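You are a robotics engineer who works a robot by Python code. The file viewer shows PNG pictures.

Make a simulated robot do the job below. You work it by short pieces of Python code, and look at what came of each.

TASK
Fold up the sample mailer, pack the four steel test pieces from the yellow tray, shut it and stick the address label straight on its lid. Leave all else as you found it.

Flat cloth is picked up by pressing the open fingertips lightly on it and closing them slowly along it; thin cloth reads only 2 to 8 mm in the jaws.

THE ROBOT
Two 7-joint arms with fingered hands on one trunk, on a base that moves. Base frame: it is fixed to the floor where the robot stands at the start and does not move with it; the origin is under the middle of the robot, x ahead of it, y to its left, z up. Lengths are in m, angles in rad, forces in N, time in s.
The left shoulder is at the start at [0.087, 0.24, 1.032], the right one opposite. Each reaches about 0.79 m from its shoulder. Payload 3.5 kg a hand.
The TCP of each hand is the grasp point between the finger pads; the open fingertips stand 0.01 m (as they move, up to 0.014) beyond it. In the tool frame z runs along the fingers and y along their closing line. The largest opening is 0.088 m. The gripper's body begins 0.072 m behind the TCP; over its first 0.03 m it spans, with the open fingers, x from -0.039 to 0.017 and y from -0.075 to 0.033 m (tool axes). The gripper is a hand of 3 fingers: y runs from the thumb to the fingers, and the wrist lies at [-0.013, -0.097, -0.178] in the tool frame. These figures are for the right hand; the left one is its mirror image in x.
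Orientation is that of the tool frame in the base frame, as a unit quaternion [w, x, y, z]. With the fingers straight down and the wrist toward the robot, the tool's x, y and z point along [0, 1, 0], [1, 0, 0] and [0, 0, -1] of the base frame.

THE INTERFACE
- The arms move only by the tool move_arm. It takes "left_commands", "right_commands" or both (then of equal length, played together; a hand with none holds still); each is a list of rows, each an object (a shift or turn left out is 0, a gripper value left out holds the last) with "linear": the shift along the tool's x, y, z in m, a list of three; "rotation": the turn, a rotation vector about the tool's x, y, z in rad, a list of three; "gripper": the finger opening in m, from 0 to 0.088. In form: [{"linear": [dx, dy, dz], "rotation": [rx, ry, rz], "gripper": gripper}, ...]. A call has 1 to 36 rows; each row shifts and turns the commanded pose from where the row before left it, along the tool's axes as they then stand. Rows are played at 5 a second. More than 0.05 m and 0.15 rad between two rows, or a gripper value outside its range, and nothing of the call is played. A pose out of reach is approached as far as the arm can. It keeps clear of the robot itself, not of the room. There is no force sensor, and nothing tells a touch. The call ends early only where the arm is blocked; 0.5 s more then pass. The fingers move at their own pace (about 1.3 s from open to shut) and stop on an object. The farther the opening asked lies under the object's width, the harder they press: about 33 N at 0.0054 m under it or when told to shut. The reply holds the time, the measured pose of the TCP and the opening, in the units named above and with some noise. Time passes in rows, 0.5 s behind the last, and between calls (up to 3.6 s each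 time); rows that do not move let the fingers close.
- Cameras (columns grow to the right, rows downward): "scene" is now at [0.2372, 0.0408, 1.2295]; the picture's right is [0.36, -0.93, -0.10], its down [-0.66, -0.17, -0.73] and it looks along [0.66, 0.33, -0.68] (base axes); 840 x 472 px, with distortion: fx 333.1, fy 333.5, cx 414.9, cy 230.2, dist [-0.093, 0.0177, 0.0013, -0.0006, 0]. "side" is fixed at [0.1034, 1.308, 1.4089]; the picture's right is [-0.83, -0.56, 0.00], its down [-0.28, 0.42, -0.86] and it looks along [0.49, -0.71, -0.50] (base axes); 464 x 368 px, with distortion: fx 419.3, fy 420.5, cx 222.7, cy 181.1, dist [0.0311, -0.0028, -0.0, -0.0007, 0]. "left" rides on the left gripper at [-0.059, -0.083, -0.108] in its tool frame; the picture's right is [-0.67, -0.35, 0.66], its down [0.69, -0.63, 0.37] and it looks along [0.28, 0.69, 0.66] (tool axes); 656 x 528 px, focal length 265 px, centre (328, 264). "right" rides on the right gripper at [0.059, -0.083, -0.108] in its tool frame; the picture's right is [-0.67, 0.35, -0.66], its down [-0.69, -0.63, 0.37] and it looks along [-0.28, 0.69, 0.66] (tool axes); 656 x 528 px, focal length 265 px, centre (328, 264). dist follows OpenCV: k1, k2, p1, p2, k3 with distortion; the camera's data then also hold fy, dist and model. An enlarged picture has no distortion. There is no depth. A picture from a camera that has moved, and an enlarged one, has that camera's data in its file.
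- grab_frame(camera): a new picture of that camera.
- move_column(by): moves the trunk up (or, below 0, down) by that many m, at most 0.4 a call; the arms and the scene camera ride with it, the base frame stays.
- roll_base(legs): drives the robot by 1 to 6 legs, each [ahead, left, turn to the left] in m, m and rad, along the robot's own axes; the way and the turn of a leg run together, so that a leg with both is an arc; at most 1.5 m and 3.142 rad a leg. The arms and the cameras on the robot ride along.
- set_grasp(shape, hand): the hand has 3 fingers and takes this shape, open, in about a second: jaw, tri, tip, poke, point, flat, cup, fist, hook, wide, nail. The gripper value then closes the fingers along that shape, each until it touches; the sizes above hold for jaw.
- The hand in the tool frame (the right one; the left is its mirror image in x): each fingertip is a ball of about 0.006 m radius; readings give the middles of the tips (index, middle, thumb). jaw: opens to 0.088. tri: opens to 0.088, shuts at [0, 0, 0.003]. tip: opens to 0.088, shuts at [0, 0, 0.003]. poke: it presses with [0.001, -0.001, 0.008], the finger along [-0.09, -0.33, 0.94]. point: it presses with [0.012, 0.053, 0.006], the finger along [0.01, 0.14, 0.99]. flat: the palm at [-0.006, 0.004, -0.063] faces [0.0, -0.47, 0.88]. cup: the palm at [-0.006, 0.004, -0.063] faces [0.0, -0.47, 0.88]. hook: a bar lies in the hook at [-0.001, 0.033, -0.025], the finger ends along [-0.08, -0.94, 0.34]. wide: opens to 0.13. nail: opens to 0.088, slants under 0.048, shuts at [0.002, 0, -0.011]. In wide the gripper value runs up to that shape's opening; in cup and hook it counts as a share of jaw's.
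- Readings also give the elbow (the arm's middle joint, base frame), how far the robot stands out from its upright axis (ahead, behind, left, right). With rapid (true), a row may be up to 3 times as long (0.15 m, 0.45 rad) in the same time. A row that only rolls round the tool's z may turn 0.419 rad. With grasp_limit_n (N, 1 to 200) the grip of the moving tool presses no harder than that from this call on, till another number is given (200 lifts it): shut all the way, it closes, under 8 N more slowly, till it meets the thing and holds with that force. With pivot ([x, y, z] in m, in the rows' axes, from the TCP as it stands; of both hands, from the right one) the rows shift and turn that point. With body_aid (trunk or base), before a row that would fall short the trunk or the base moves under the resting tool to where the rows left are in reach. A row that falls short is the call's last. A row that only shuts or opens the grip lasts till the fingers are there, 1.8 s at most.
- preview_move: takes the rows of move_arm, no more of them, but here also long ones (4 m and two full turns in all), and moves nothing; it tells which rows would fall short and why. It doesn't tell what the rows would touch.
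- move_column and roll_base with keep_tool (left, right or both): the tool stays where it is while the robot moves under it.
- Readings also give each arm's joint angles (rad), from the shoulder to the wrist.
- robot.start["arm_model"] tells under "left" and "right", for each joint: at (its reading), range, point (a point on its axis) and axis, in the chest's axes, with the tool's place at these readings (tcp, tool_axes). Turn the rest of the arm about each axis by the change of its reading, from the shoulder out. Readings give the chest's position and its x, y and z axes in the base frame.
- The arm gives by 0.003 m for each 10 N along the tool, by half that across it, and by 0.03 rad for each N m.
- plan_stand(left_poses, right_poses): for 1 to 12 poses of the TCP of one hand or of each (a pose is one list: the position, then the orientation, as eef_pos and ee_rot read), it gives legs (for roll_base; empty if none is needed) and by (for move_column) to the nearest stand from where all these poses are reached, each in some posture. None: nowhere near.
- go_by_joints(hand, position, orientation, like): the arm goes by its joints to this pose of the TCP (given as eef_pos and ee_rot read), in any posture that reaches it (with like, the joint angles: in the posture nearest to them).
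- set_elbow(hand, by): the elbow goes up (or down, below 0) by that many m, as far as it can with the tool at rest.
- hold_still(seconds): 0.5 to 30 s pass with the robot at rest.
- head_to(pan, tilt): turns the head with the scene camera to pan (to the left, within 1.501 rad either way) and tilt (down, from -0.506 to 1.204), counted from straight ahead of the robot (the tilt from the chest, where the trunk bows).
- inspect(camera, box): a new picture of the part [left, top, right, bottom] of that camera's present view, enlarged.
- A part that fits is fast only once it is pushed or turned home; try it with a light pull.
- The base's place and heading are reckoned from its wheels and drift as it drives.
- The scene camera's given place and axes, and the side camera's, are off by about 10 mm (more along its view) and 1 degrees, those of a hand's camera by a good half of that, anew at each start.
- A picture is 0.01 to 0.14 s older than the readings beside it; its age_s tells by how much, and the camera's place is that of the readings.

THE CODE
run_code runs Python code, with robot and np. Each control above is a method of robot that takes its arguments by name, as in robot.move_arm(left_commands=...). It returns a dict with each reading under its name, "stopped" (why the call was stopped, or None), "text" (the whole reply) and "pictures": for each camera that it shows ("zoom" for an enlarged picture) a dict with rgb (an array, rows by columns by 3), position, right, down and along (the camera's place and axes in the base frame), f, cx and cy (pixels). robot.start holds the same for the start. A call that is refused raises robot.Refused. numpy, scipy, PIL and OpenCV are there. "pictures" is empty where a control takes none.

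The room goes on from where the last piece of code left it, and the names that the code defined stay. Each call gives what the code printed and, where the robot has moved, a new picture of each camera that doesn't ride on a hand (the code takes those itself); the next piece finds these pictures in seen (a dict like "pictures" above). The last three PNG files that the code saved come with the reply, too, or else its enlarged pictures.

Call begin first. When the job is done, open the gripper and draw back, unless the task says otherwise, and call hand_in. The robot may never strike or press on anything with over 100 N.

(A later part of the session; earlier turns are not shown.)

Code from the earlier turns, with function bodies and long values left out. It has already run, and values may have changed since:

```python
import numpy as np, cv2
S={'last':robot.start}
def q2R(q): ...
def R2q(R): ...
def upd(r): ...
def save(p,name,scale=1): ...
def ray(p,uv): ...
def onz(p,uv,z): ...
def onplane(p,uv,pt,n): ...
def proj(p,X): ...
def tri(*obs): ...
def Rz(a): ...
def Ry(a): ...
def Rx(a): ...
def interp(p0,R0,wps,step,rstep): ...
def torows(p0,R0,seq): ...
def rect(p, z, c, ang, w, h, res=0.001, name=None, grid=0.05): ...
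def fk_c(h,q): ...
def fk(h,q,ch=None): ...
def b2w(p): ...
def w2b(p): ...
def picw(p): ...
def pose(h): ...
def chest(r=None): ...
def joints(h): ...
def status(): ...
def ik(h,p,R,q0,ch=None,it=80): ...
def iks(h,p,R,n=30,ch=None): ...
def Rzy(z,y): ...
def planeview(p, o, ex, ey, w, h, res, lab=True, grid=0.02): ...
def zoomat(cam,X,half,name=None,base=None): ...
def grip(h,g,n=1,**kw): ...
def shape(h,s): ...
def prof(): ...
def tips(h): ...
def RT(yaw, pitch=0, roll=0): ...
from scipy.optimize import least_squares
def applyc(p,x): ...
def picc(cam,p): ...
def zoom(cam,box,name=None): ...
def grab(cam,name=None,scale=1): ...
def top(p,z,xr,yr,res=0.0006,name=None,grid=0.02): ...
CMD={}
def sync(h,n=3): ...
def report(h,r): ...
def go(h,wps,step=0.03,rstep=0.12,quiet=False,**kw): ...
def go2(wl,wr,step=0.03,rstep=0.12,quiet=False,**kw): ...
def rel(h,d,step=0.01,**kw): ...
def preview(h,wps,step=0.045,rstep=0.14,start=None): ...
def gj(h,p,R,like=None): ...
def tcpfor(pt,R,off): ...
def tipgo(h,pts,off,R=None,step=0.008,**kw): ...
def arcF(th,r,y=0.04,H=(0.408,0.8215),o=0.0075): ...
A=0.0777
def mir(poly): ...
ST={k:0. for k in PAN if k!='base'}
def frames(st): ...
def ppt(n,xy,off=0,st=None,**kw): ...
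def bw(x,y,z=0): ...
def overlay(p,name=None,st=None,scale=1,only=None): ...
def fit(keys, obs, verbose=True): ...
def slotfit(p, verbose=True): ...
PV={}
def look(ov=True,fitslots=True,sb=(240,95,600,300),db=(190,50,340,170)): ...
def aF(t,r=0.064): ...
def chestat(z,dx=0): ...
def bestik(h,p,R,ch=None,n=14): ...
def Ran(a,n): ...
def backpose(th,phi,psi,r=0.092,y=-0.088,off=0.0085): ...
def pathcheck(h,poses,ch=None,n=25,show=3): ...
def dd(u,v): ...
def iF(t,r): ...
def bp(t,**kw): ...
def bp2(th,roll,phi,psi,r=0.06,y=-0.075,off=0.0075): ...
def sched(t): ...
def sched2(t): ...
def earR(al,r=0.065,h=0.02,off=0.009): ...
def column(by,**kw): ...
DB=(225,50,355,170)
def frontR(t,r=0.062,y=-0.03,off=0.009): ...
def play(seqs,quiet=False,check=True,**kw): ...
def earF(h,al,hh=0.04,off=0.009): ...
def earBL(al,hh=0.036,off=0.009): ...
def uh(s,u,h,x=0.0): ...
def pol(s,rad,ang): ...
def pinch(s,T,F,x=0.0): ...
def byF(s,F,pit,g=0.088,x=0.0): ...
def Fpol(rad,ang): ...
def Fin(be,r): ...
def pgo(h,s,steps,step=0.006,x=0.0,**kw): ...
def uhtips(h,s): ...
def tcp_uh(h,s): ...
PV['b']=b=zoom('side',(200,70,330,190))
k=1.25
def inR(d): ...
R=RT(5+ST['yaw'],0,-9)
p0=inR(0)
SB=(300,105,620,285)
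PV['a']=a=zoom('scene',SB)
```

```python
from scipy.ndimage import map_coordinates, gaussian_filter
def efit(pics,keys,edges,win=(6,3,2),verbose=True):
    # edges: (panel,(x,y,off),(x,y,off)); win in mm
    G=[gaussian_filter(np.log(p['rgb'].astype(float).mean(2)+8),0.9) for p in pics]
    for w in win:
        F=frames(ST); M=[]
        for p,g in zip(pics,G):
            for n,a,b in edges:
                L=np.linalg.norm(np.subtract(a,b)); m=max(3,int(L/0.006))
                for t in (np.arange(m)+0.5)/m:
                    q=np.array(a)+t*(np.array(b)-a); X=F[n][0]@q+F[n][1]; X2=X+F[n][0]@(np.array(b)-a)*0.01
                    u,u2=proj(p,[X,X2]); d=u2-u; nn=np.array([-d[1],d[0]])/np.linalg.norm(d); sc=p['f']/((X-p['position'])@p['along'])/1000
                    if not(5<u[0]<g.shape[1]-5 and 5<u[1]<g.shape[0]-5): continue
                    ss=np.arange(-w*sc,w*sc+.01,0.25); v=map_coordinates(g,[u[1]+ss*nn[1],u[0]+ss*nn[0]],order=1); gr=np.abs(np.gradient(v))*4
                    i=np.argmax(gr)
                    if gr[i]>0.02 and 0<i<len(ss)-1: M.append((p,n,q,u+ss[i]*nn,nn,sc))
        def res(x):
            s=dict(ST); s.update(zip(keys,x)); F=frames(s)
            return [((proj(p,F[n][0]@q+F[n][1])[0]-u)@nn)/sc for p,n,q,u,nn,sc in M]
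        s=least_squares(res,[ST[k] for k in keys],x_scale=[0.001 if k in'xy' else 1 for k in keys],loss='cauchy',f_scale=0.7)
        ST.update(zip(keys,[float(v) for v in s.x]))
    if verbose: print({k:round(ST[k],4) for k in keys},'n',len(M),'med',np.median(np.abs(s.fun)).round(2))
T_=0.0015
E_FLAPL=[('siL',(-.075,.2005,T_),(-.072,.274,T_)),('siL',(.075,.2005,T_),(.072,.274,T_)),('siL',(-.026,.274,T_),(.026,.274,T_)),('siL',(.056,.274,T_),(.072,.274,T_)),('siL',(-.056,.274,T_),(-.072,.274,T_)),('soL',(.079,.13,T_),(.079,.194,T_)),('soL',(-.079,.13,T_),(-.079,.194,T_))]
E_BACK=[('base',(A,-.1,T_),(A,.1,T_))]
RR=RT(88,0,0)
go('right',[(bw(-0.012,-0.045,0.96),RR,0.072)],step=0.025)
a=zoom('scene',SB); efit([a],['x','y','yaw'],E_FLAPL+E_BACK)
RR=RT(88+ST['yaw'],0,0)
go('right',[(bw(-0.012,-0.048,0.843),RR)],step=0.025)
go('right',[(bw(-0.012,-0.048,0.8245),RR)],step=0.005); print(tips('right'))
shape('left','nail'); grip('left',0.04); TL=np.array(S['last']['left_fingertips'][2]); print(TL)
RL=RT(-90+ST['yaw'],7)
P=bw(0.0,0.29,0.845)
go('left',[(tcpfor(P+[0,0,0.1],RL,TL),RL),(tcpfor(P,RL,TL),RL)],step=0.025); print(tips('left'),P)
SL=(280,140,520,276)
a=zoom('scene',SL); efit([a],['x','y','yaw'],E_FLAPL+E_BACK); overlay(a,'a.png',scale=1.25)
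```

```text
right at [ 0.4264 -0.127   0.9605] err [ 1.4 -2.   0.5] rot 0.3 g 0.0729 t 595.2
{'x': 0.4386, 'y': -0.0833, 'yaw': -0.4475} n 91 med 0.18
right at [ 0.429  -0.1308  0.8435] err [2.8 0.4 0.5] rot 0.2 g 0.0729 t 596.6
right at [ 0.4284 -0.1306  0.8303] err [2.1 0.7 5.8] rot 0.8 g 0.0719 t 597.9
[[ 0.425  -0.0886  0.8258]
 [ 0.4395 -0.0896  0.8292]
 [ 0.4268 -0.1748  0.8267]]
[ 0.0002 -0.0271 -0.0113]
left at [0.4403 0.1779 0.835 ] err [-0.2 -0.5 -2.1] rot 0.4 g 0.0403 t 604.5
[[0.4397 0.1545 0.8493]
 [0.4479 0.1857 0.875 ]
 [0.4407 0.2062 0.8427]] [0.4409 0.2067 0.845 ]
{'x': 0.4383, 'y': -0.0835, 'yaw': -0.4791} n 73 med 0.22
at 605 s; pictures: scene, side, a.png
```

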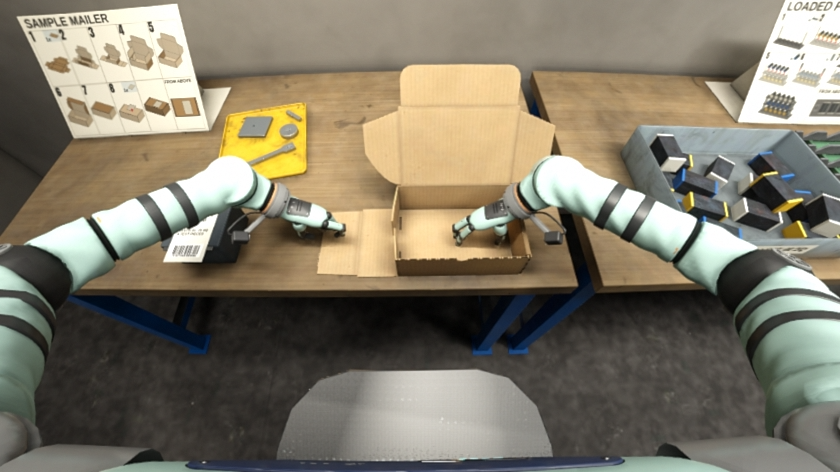

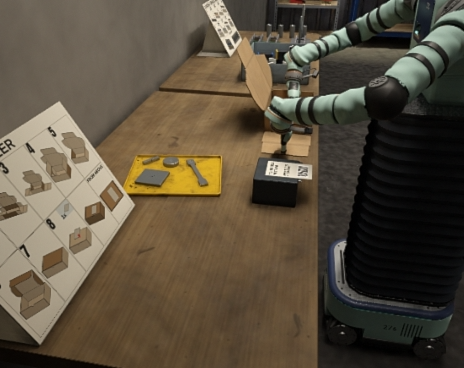

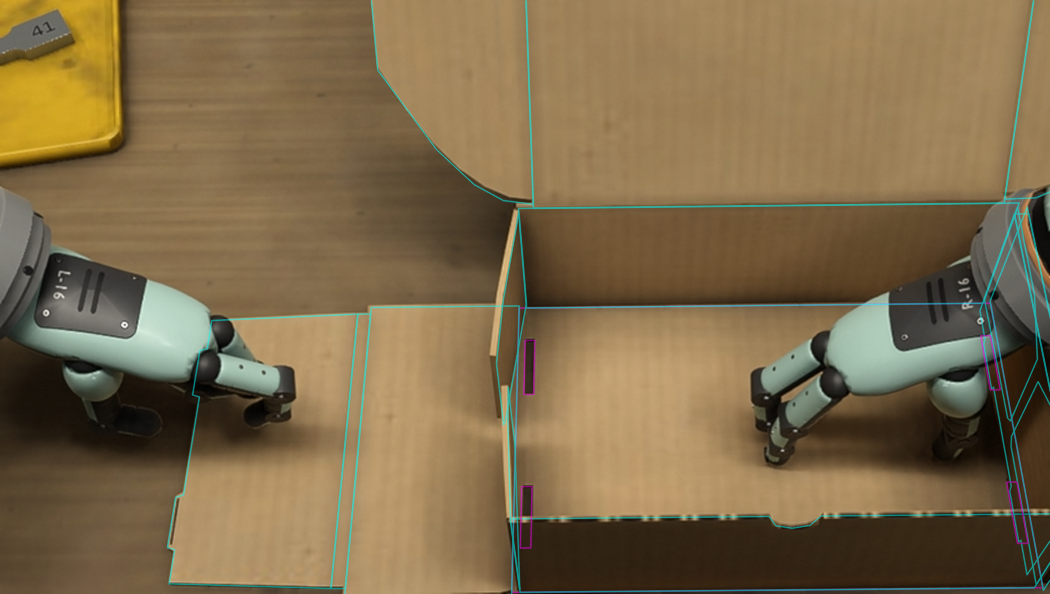

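```python
tipgo('left',[bw(0.0,0.29,0.83),bw(0.0,0.29,0.826)],TL,step=0.004); print(uhtips('left',1)[[0,2]].ravel())
tipgo('left',[bw(0.0,0.2775,0.826)],TL,step=0.002); print(uhtips('left',1)[[0,2]].ravel())
tipgo('left',[bw(0.0,0.277,0.830),bw(0.0,0.2765,0.834),bw(0.0,0.2755,0.84)],TL,step=0.002); print(uhtips('left',1)[[0,2]].ravel())
a=zoom('scene',SL); overlay(a,'a.png',scale=1.25); zoomat('left',tips('left')[2],110,'b.png');
```

```text
left at [0.4392 0.1778 0.8181] err [-1.1 -0.4  0. ] rot 0.4 g 0.0402 t 605.9
[ 0.119   0.0094 -0.0016  0.1694  0.0037 -0.0024]
left at [0.439  0.1674 0.8186] err [-1.2  1.8  0.5] rot 0.3 g 0.0403 t 607.7
[ 0.1086  0.0098 -0.0019  0.1601  0.0033 -0.0013]
left at [0.4399 0.1651 0.832 ] err [-0.3  1.4 -0.1] rot 0.3 g 0.0414 t 610.2
[ 0.1062  0.0232 -0.0009  0.1563  0.0178 -0.004 ]
at 610 s; pictures: scene, side, a.png, b.png
```

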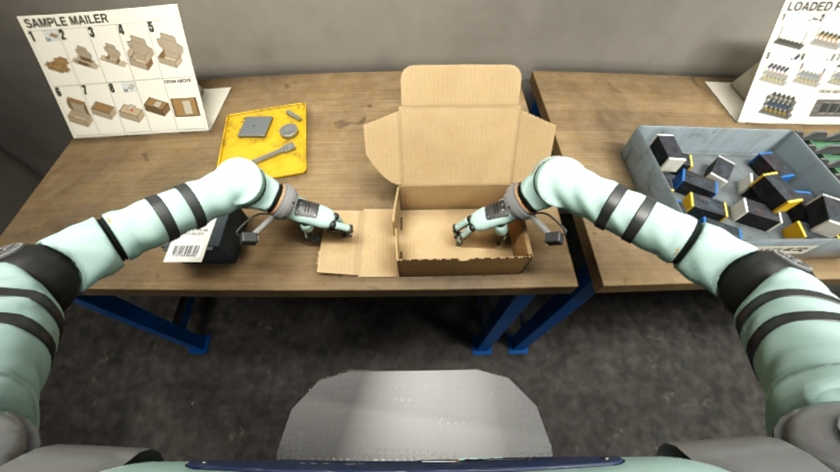

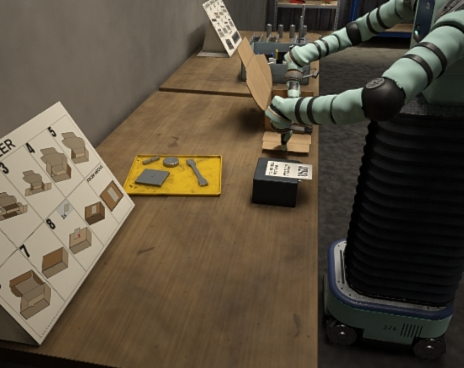

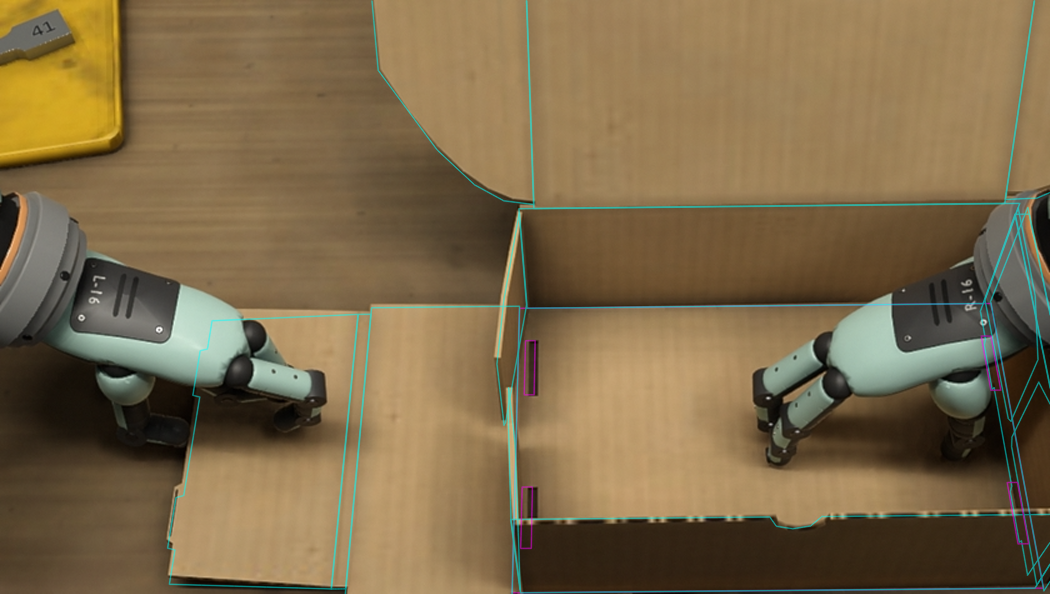

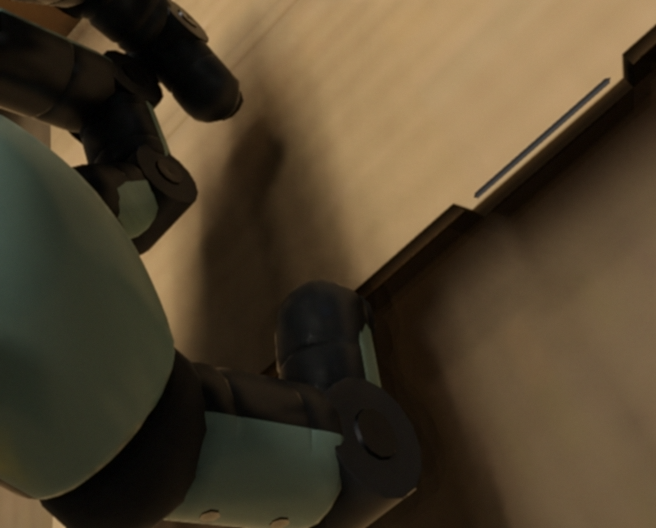

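```python
ST['y']-=0.0015
pts=[uh(1,np.interp(t,[12,82],[0.0805,0.079])+0.0763*np.cos(np.radians(t)),0.0045+0.0763*np.sin(np.radians(t))) for t in range(14,83,4)]
tipgo('left',pts,TL,step=0.006); print(uhtips('left',1)[2])
ST.update(srL=41,siL=41); b=zoom('scene',SL); overlay(b,'c.png')
tipgo('left',[uh(1,0.12,0.087),uh(1,0.17,0.073),uh(1,0.18,0.04)],TL,step=0.012)
RL=RT(-90+ST['yaw'],14)
go('left',[(tcpfor(uh(1,0.174,0.029),RL,TL),RL)],step=0.01)
ST.update(srL=16,siL=16); b=zoom('scene',SL); overlay(b,'a.png',scale=1.25)
```

```text
left at [0.4371 0.0957 0.8953] err [-2.6  0.4  0.2] rot 0.3 g 0.0403 t 614.9
[ 0.0902  0.0792 -0.0036]
left at [0.4384 0.1856 0.8539] err [-2.  -0.1 -1.2] rot 0.3 g 0.0403 t 617.6
left at [0.439  0.1797 0.8462] err [-1.3  0.8 -1.4] rot 0.2 g 0.0403 t 618.5
at 618 s; pictures: scene, side, c.png, a.png
```

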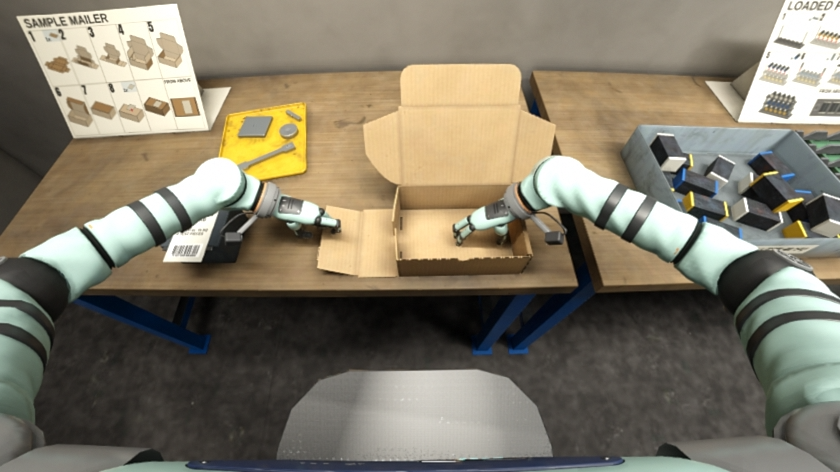

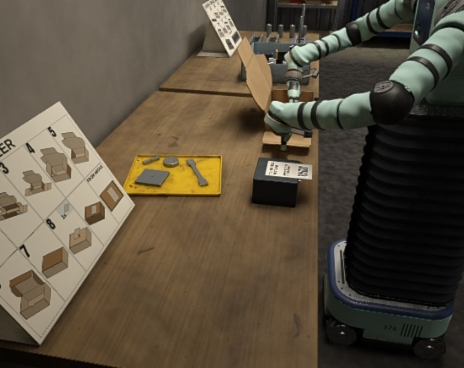

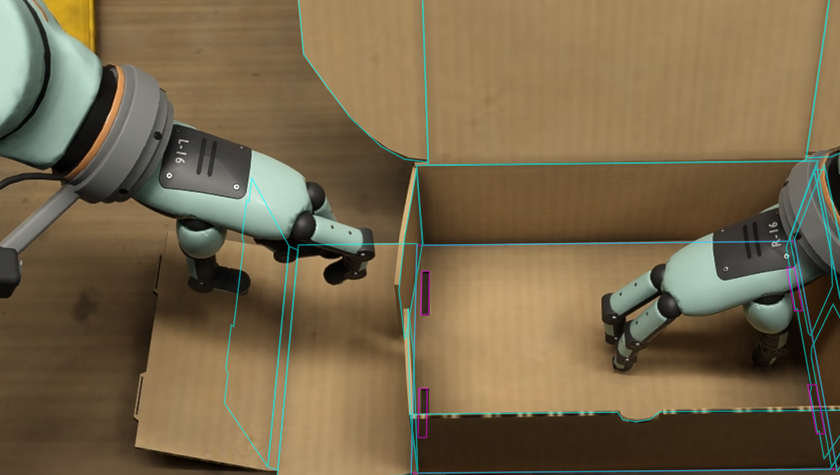

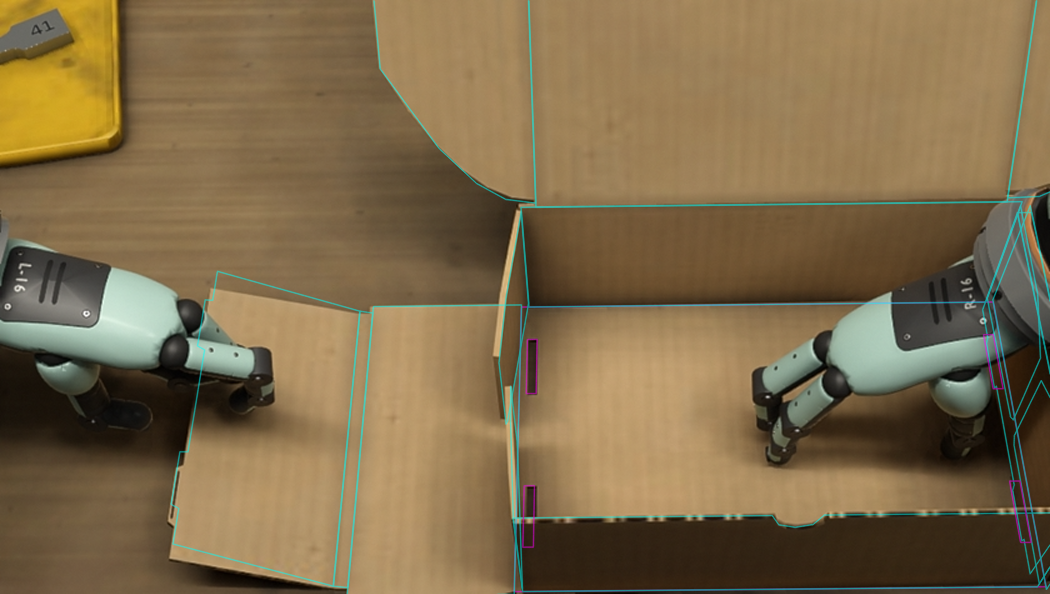

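```python
tipgo('left',[uh(1,0.172,0.012),uh(1,0.147,0.0105),uh(1,0.141,0.016),uh(1,0.135,0.028),uh(1,0.125,0.039),pol(1,0.123,24),pol(1,0.12,31),pol(1,0.119,39),pol(1,0.119,47),pol(1,0.119,55)],TL,step=0.006); print(uhtips('left',1)[2])
ST.update(soL=32,srL=30,siL=30); b=zoom('scene',SL); overlay(b,'a.png',scale=1.25); grab('right','b.png');
```

```text
left at [0.4374 0.0735 0.9151] err [-2.   0.3 -1. ] rot 0.2 g 0.0403 t 625.1
[ 0.0687  0.0963 -0.0039]
at 625 s; pictures: scene, side, a.png, b.png
```

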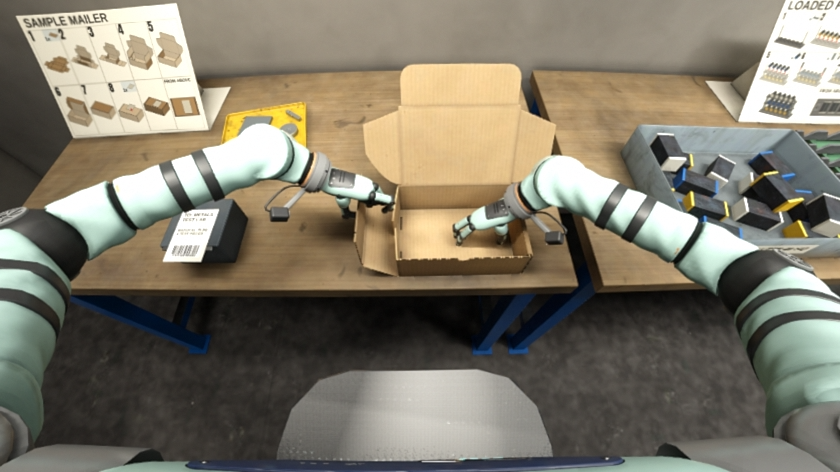

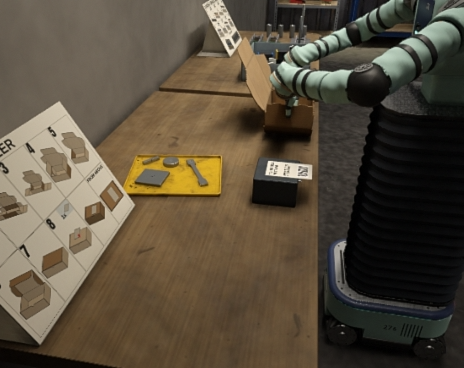

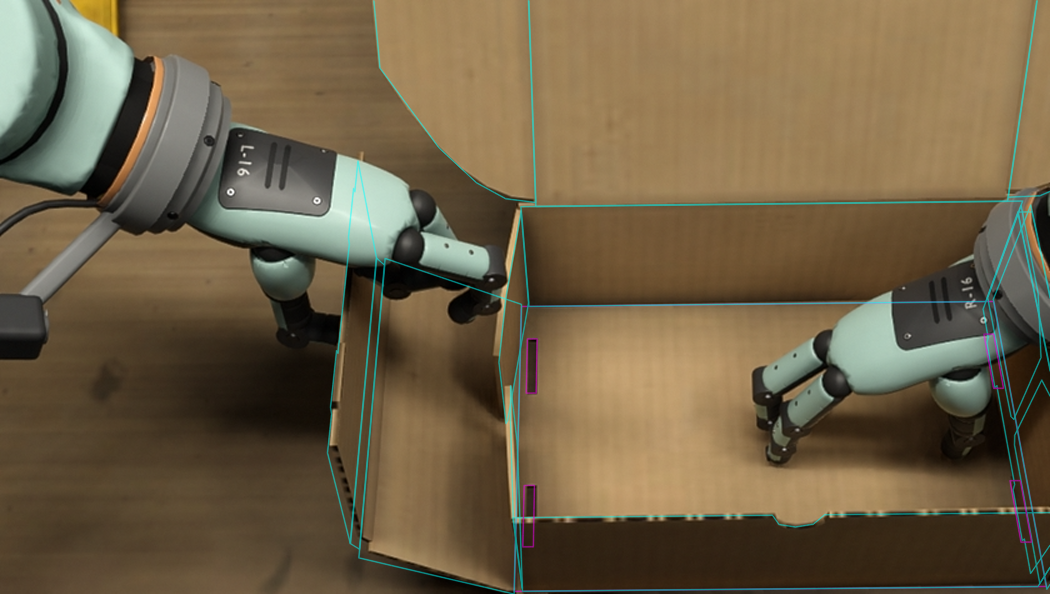

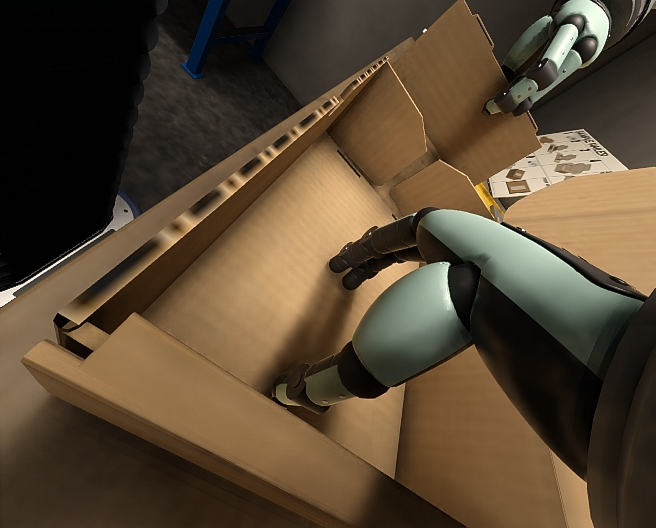

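```python
tipgo('left',[pol(1,0.12,a) for a in range(60,112,5)],TL,step=0.011); print(uhtips('left',1)[2])
ST.update(soL=87,srL=31,siL=31,beL=88); b=zoom('scene',SL); overlay(b,'b.png')
tipgo('left',[uh(1,-0.050,0.11),uh(1,-0.058,0.10),uh(1,-0.062,0.09),uh(1,-0.063,0.082)],TL,step=0.006); print(uhtips('left',1)[2])
ST.update(soL=89,srL=46,siL=46); b=zoom('scene',SL); overlay(b,'c.png')
tipgo('left',[uh(1,-0.055,0.10),uh(1,-0.03,0.12),uh(1,0.01,0.125),uh(1,0.05,0.125),uh(1,0.08,0.13),uh(1,0.10,0.19)],TL,step=0.015)
ST.update(soL=55,srL=22,siL=22); b=zoom('scene',SL); overlay(b,'a.png',scale=1.25)
```

```text
left at [ 0.4364 -0.0357  0.9303] err [-2.1  0.4 -1.1] rot 0.2 g 0.0387 t 627.8
[-0.0436  0.1149 -0.007 ]
left at [ 0.4382 -0.0593  0.8989] err [-0.1 -1.3 -1.7] rot 0.2 g 0.0402 t 630.0
[-0.0635  0.0811 -0.005 ]
left at [0.4381 0.1035 1.0069] err [-1.6 -1.4 -1.7] rot 0.3 g 0.0402 t 634.2
at 634 s; pictures: scene, side, b.png, c.png, a.png
```

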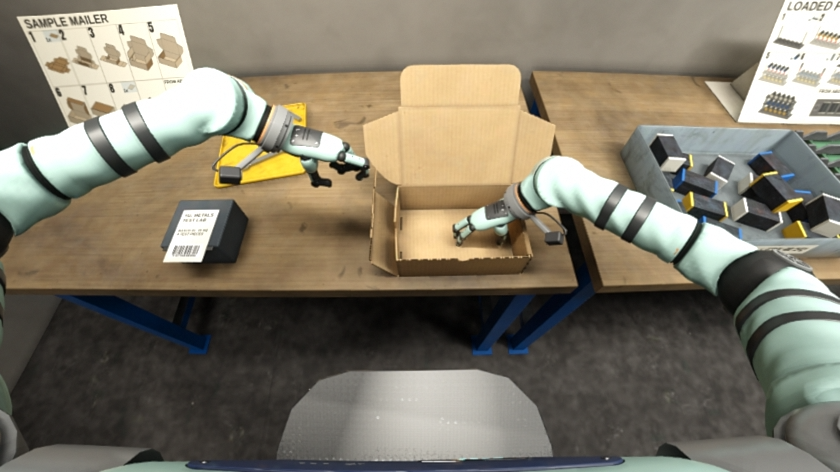

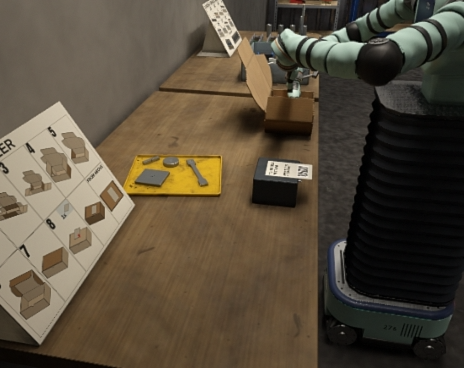

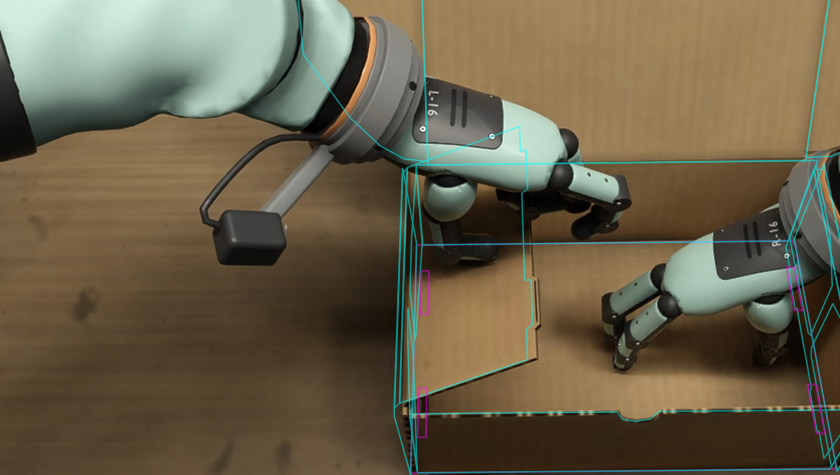

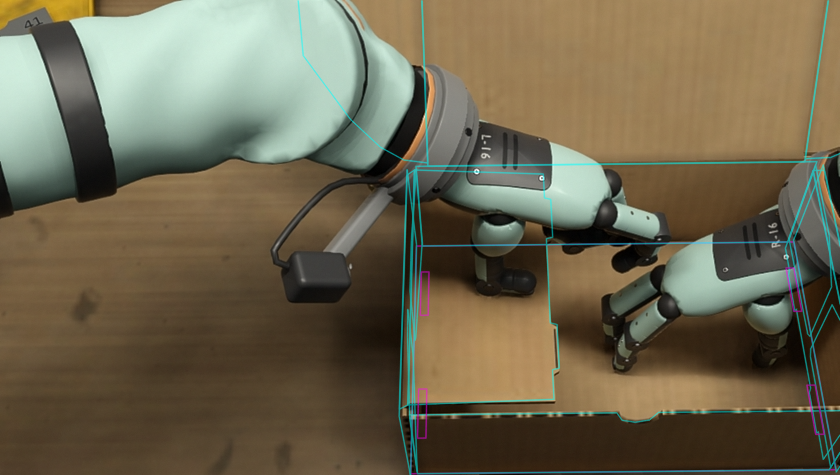

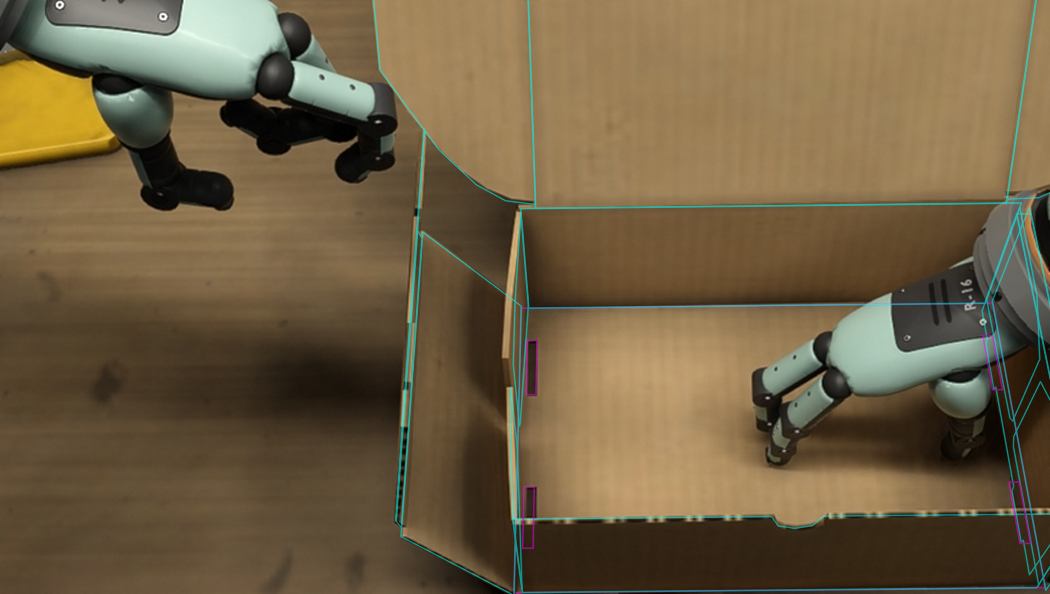

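```python
shape('left','jaw'); print(grip('left',0.054),S['last']['left_fingertips'])
s=1; G=0.054
p,R,g=byF(s,(0.075,0.113),42,G)
go('left',[(p+[0,0.01,0.07],R),(p,R)],step=0.025)
path=[byF(s,Fpol(0.118,a),np.interp(a,[64,112],[42,33]),G)[:2] for a in range(64,113,6)]
go('left',path,step=0.012); print(uhtips('left',1))
def byT(s,T,pit,g,x=0.0):
    d=(g+0.012)*np.array([-np.cos(np.radians(pit)),np.sin(np.radians(pit))]); return pinch(s,T,np.array(T)+d,x)[:2]
go('left',[byT(s,(0.0105,0.068),26,G),byT(s,(0.010,0.062),17,G),byT(s,(0.0095,0.055),9,G),byT(s,(0.0095,0.046),5,G),byT(s,(0.0095,0.032),3,G)],step=0.005,rstep=0.05); print(uhtips('left',1))
ST.update(soL=90,srL=67,siL=68); b=zoom('scene',SL); overlay(b,'a.png',scale=1.25); grab('right','b.png');
```

```text
0.0534 [[-0.0046, 0.0317, 0.0035], [0.0088, 0.0339, 0.0026], [0.0001, -0.0317, 0.0037]]
left at [0.4386 0.1339 0.9121] err [-1.6 -0.9 -3.3] rot 0.4 g 0.0537 t 638.6
left at [0.4395 0.0204 0.9152] err [ 0.4  1.9 -0.9] rot 0.4 g 0.0538 t 642.1
[[-0.0429  0.1079 -0.0037]
 [-0.0426  0.1083  0.0096]
 [ 0.012   0.0714 -0.    ]]
left at [0.4377 0.0106 0.8587] err [-1.4  0.  -0. ] rot 0.5 g 0.054 t 646.0
[[-0.0566  0.0347 -0.0055]
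 [-0.0563  0.0338  0.0071]
 [ 0.0092  0.0304 -0.0017]]
at 646 s; pictures: scene, side, a.png, b.png
```

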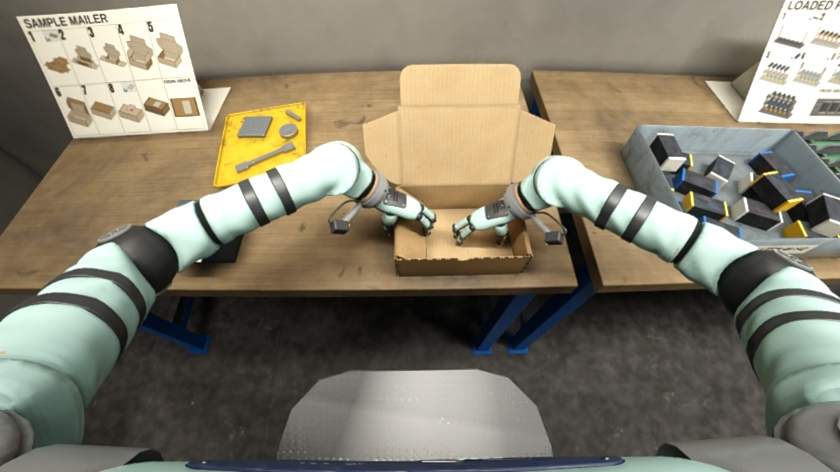

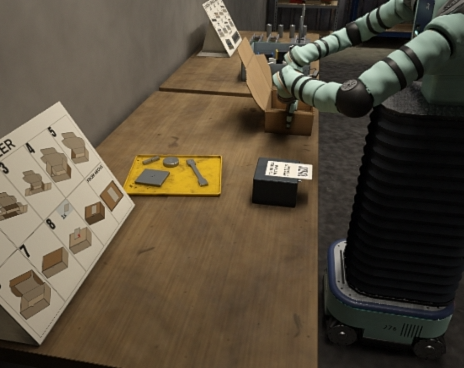

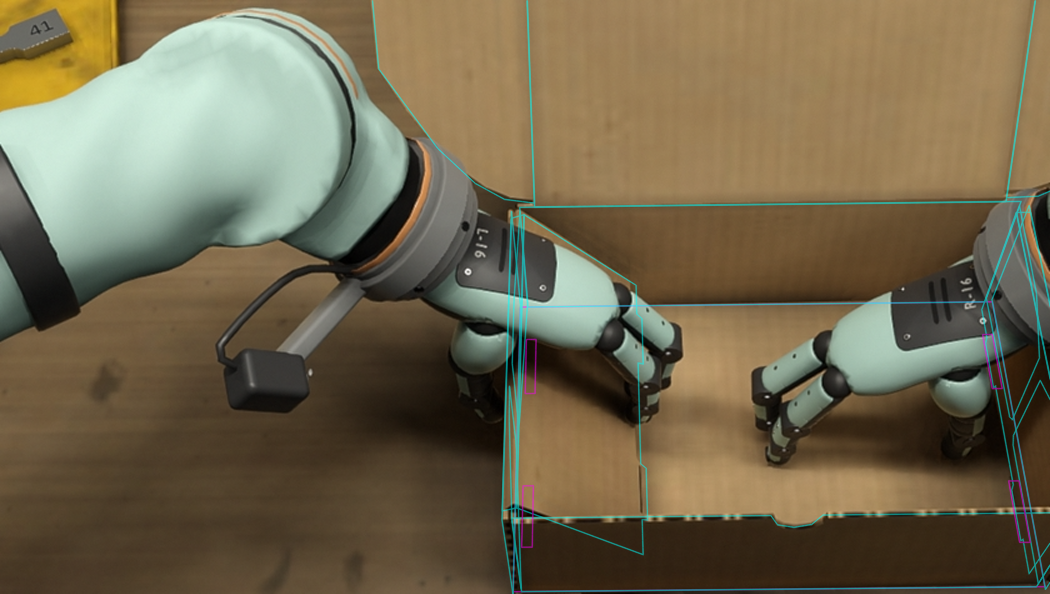

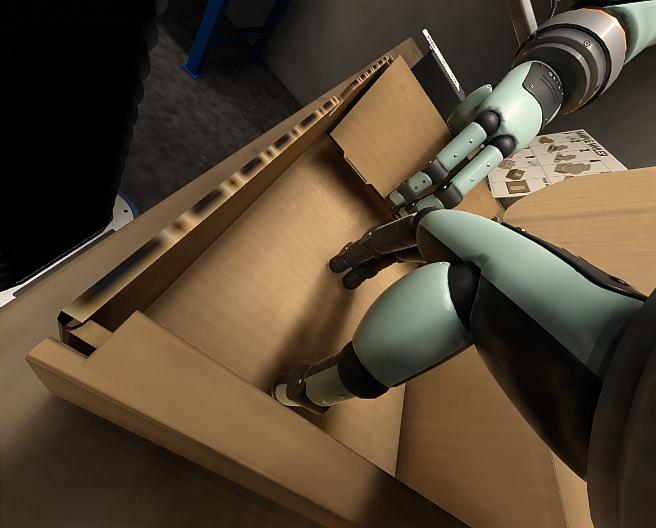

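```python
status()
print(ST)
print(uhtips('left',1))
```

```text
left [0.4377 0.0106 0.8587] z [ 0.   -0.06 -1.  ] y [-0.01 -1.    0.06] g 0.054 jaw j [ 0.89  0.56 -1.03  1.5   1.75 -1.1  -0.45] el [0.28 0.34 1.07]
right [ 0.4302 -0.1319  0.8322] z [ 0.01  0.01 -1.  ] y [0.04 1.   0.01] g 0.069 jaw j [ 0.72  0.81 -0.94  1.6   1.82 -1.12 -0.61] el [ 0.23 -0.41  1.07]
t 646.0 chest [-0.0114  0.0004  1.2277] base [0.276, -0.107, 0.412] stopped None
{'front': 90, 'back': 88, 'lid': -26, 'tuck': 0.0, 'feL': 87, 'beL': 88, 'soL': 90, 'srL': 67, 'siL': 68, 'dfL': 0.0, 'feR': 90, 'beR': 90, 'soR': 90, 'srR': 90, 'siR': 90, 'dfR': 15, 'x': 0.4383237009870915, 'y': -0.0850478849133154, 'yaw': -0.4791223818441377}
[[-0.0566  0.0347 -0.0055]
 [-0.0563  0.0338  0.0071]
 [ 0.0092  0.0304 -0.0017]]
at 646 s; pictures: none, as the robot has not moved
```

```python
look(sb=SL,db=DB,fitslots=False)
p=grab('left','c.png',1.3)
print(tcp_uh('left',1))
```

```text
(array([-0.0233,  0.0357, -0.0014]), array([-0.0234,  0.0357,  0.    ]))
at 646 s; pictures: a.png, b.png, c.png
```

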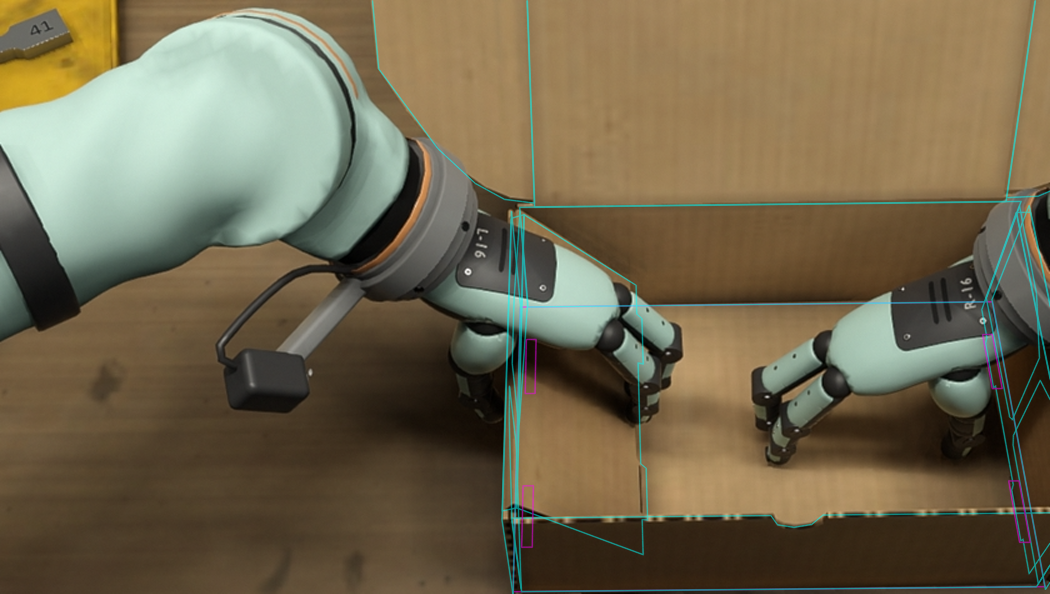

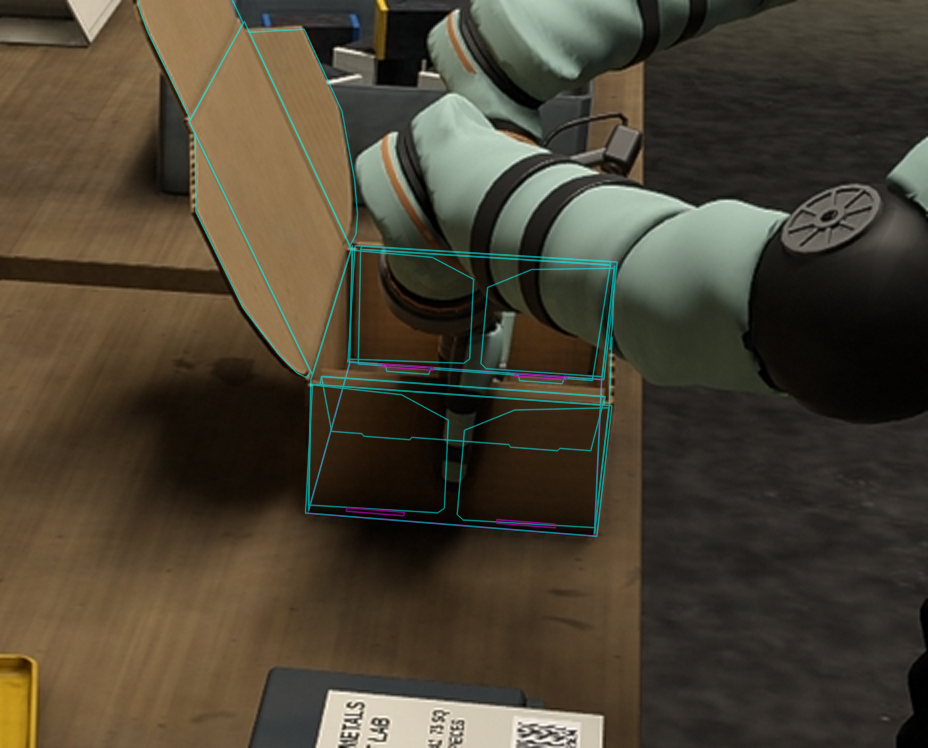

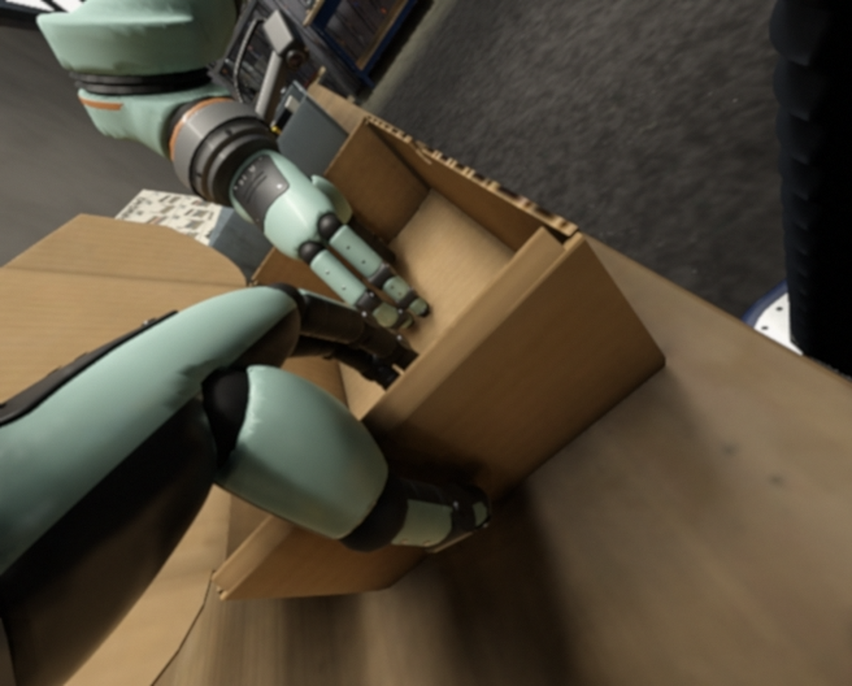

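```python
def pstep(T,g,pit=3,n=2,lim=20):
    p,R=byT(1,T,pit,g)
    seq=interp(*CMD['left'],[(p,R,g)],0.004,0.05)
    play({'left':seq},quiet=True,grasp_limit_n=lim)
    print(round(last['left_gripper_width'],4) if 'last' in globals() else '',uhtips('left',1).tolist())
```

```text
at 646 s; pictures: none, as the robot has not moved
```

```python
def pstep(T,g,pit=3,lim=20):
    p,R=byT(1,T,pit,g)
    seq=interp(*CMD['left'],[(p,R,g)],0.004,0.05)
    r=play({'left':seq},quiet=True,grasp_limit_n=lim)
    print(round(r['left_gripper_width'],4),uhtips('left',1).tolist())
pstep((0.009,0.029),0.044)
pstep((0.009,0.028),0.034)
look(sb=SL,db=DB,fitslots=False)
```

```text
0.0426 [[-0.0457, 0.0301, -0.007], [-0.0471, 0.0294, 0.0071], [0.0073, 0.0274, -0.0014]]
0.0284 [[-0.031, 0.0281, -0.0071], [-0.0319, 0.0292, 0.0071], [0.0048, 0.0262, -0.0017]]
at 649 s; pictures: scene, side, a.png, b.png
```

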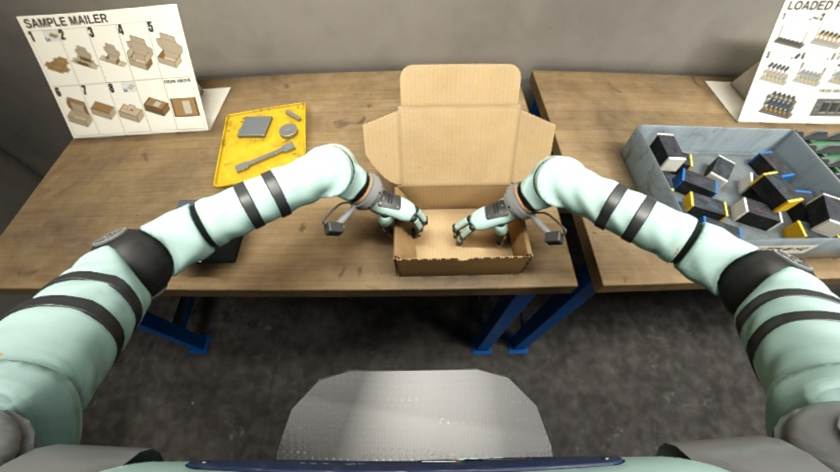

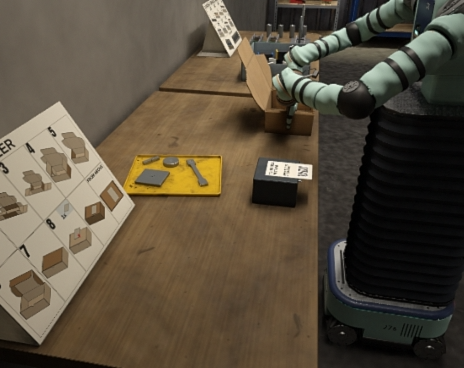

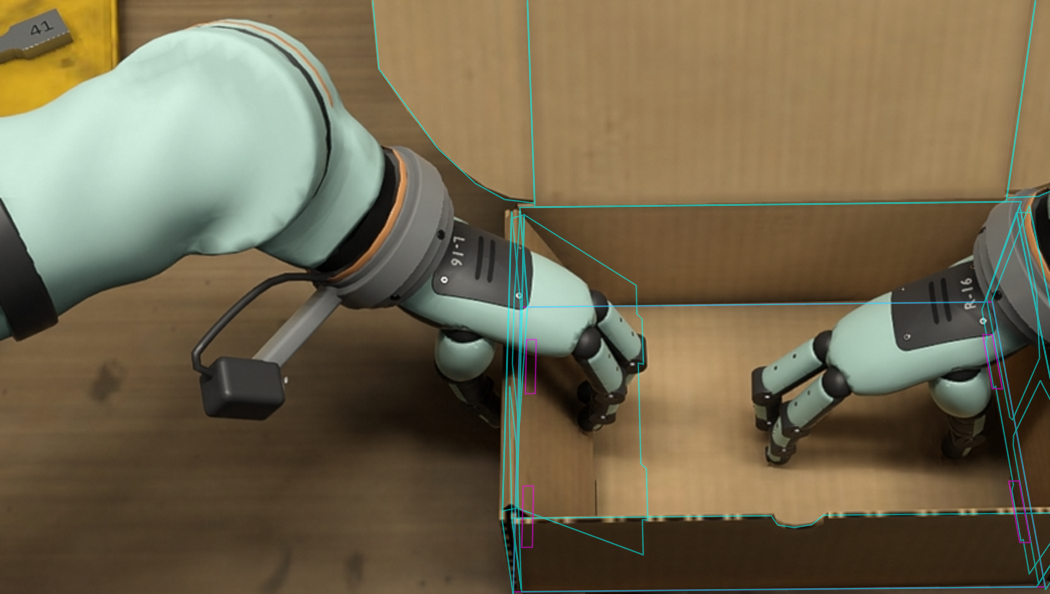

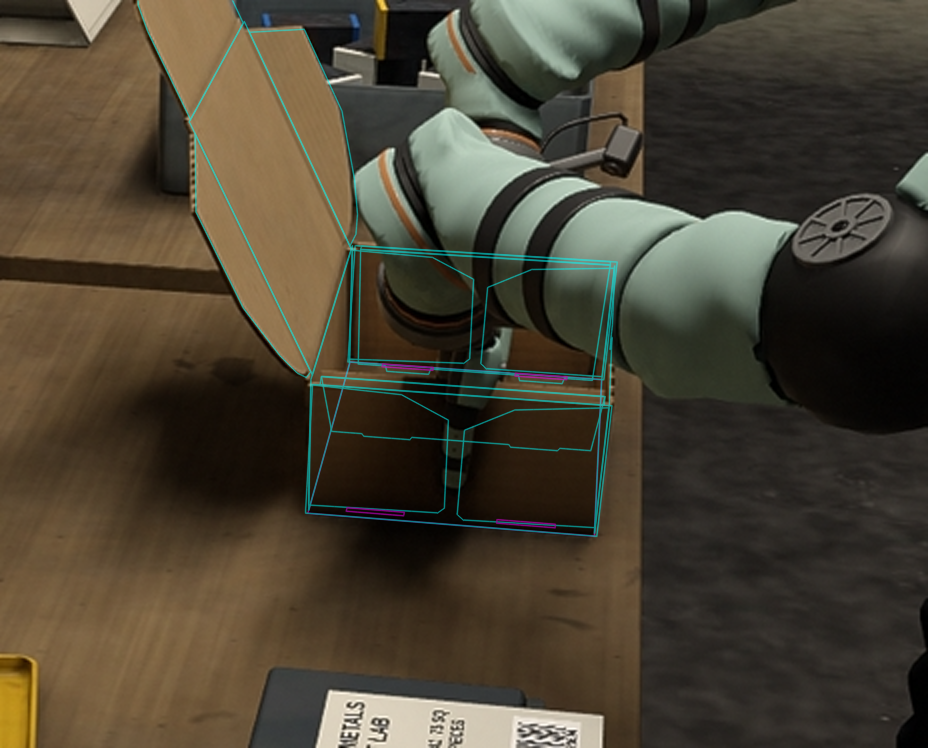

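```python
pstep((0.0095,0.027),0.022)
pstep((0.0095,0.026),0.012)
print(grip('left',0.008,2,grasp_limit_n=20)); print(uhtips('left',1).tolist())
look(sb=SL,db=DB,fitslots=False)
```

```text
0.0181 [[-0.0176, 0.0264, -0.0059], [-0.0177, 0.0258, 0.0081], [0.0048, 0.0247, -0.0017]]
0.0138 [[-0.0146, 0.0265, -0.0054], [-0.0145, 0.0268, 0.0089], [0.0047, 0.0253, -0.0013]]
0.0104
[[-0.0127, 0.025, -0.0062], [-0.0132, 0.0264, 0.0087], [0.0034, 0.0262, -0.0007]]
at 651 s; pictures: scene, side, a.png, b.png
```

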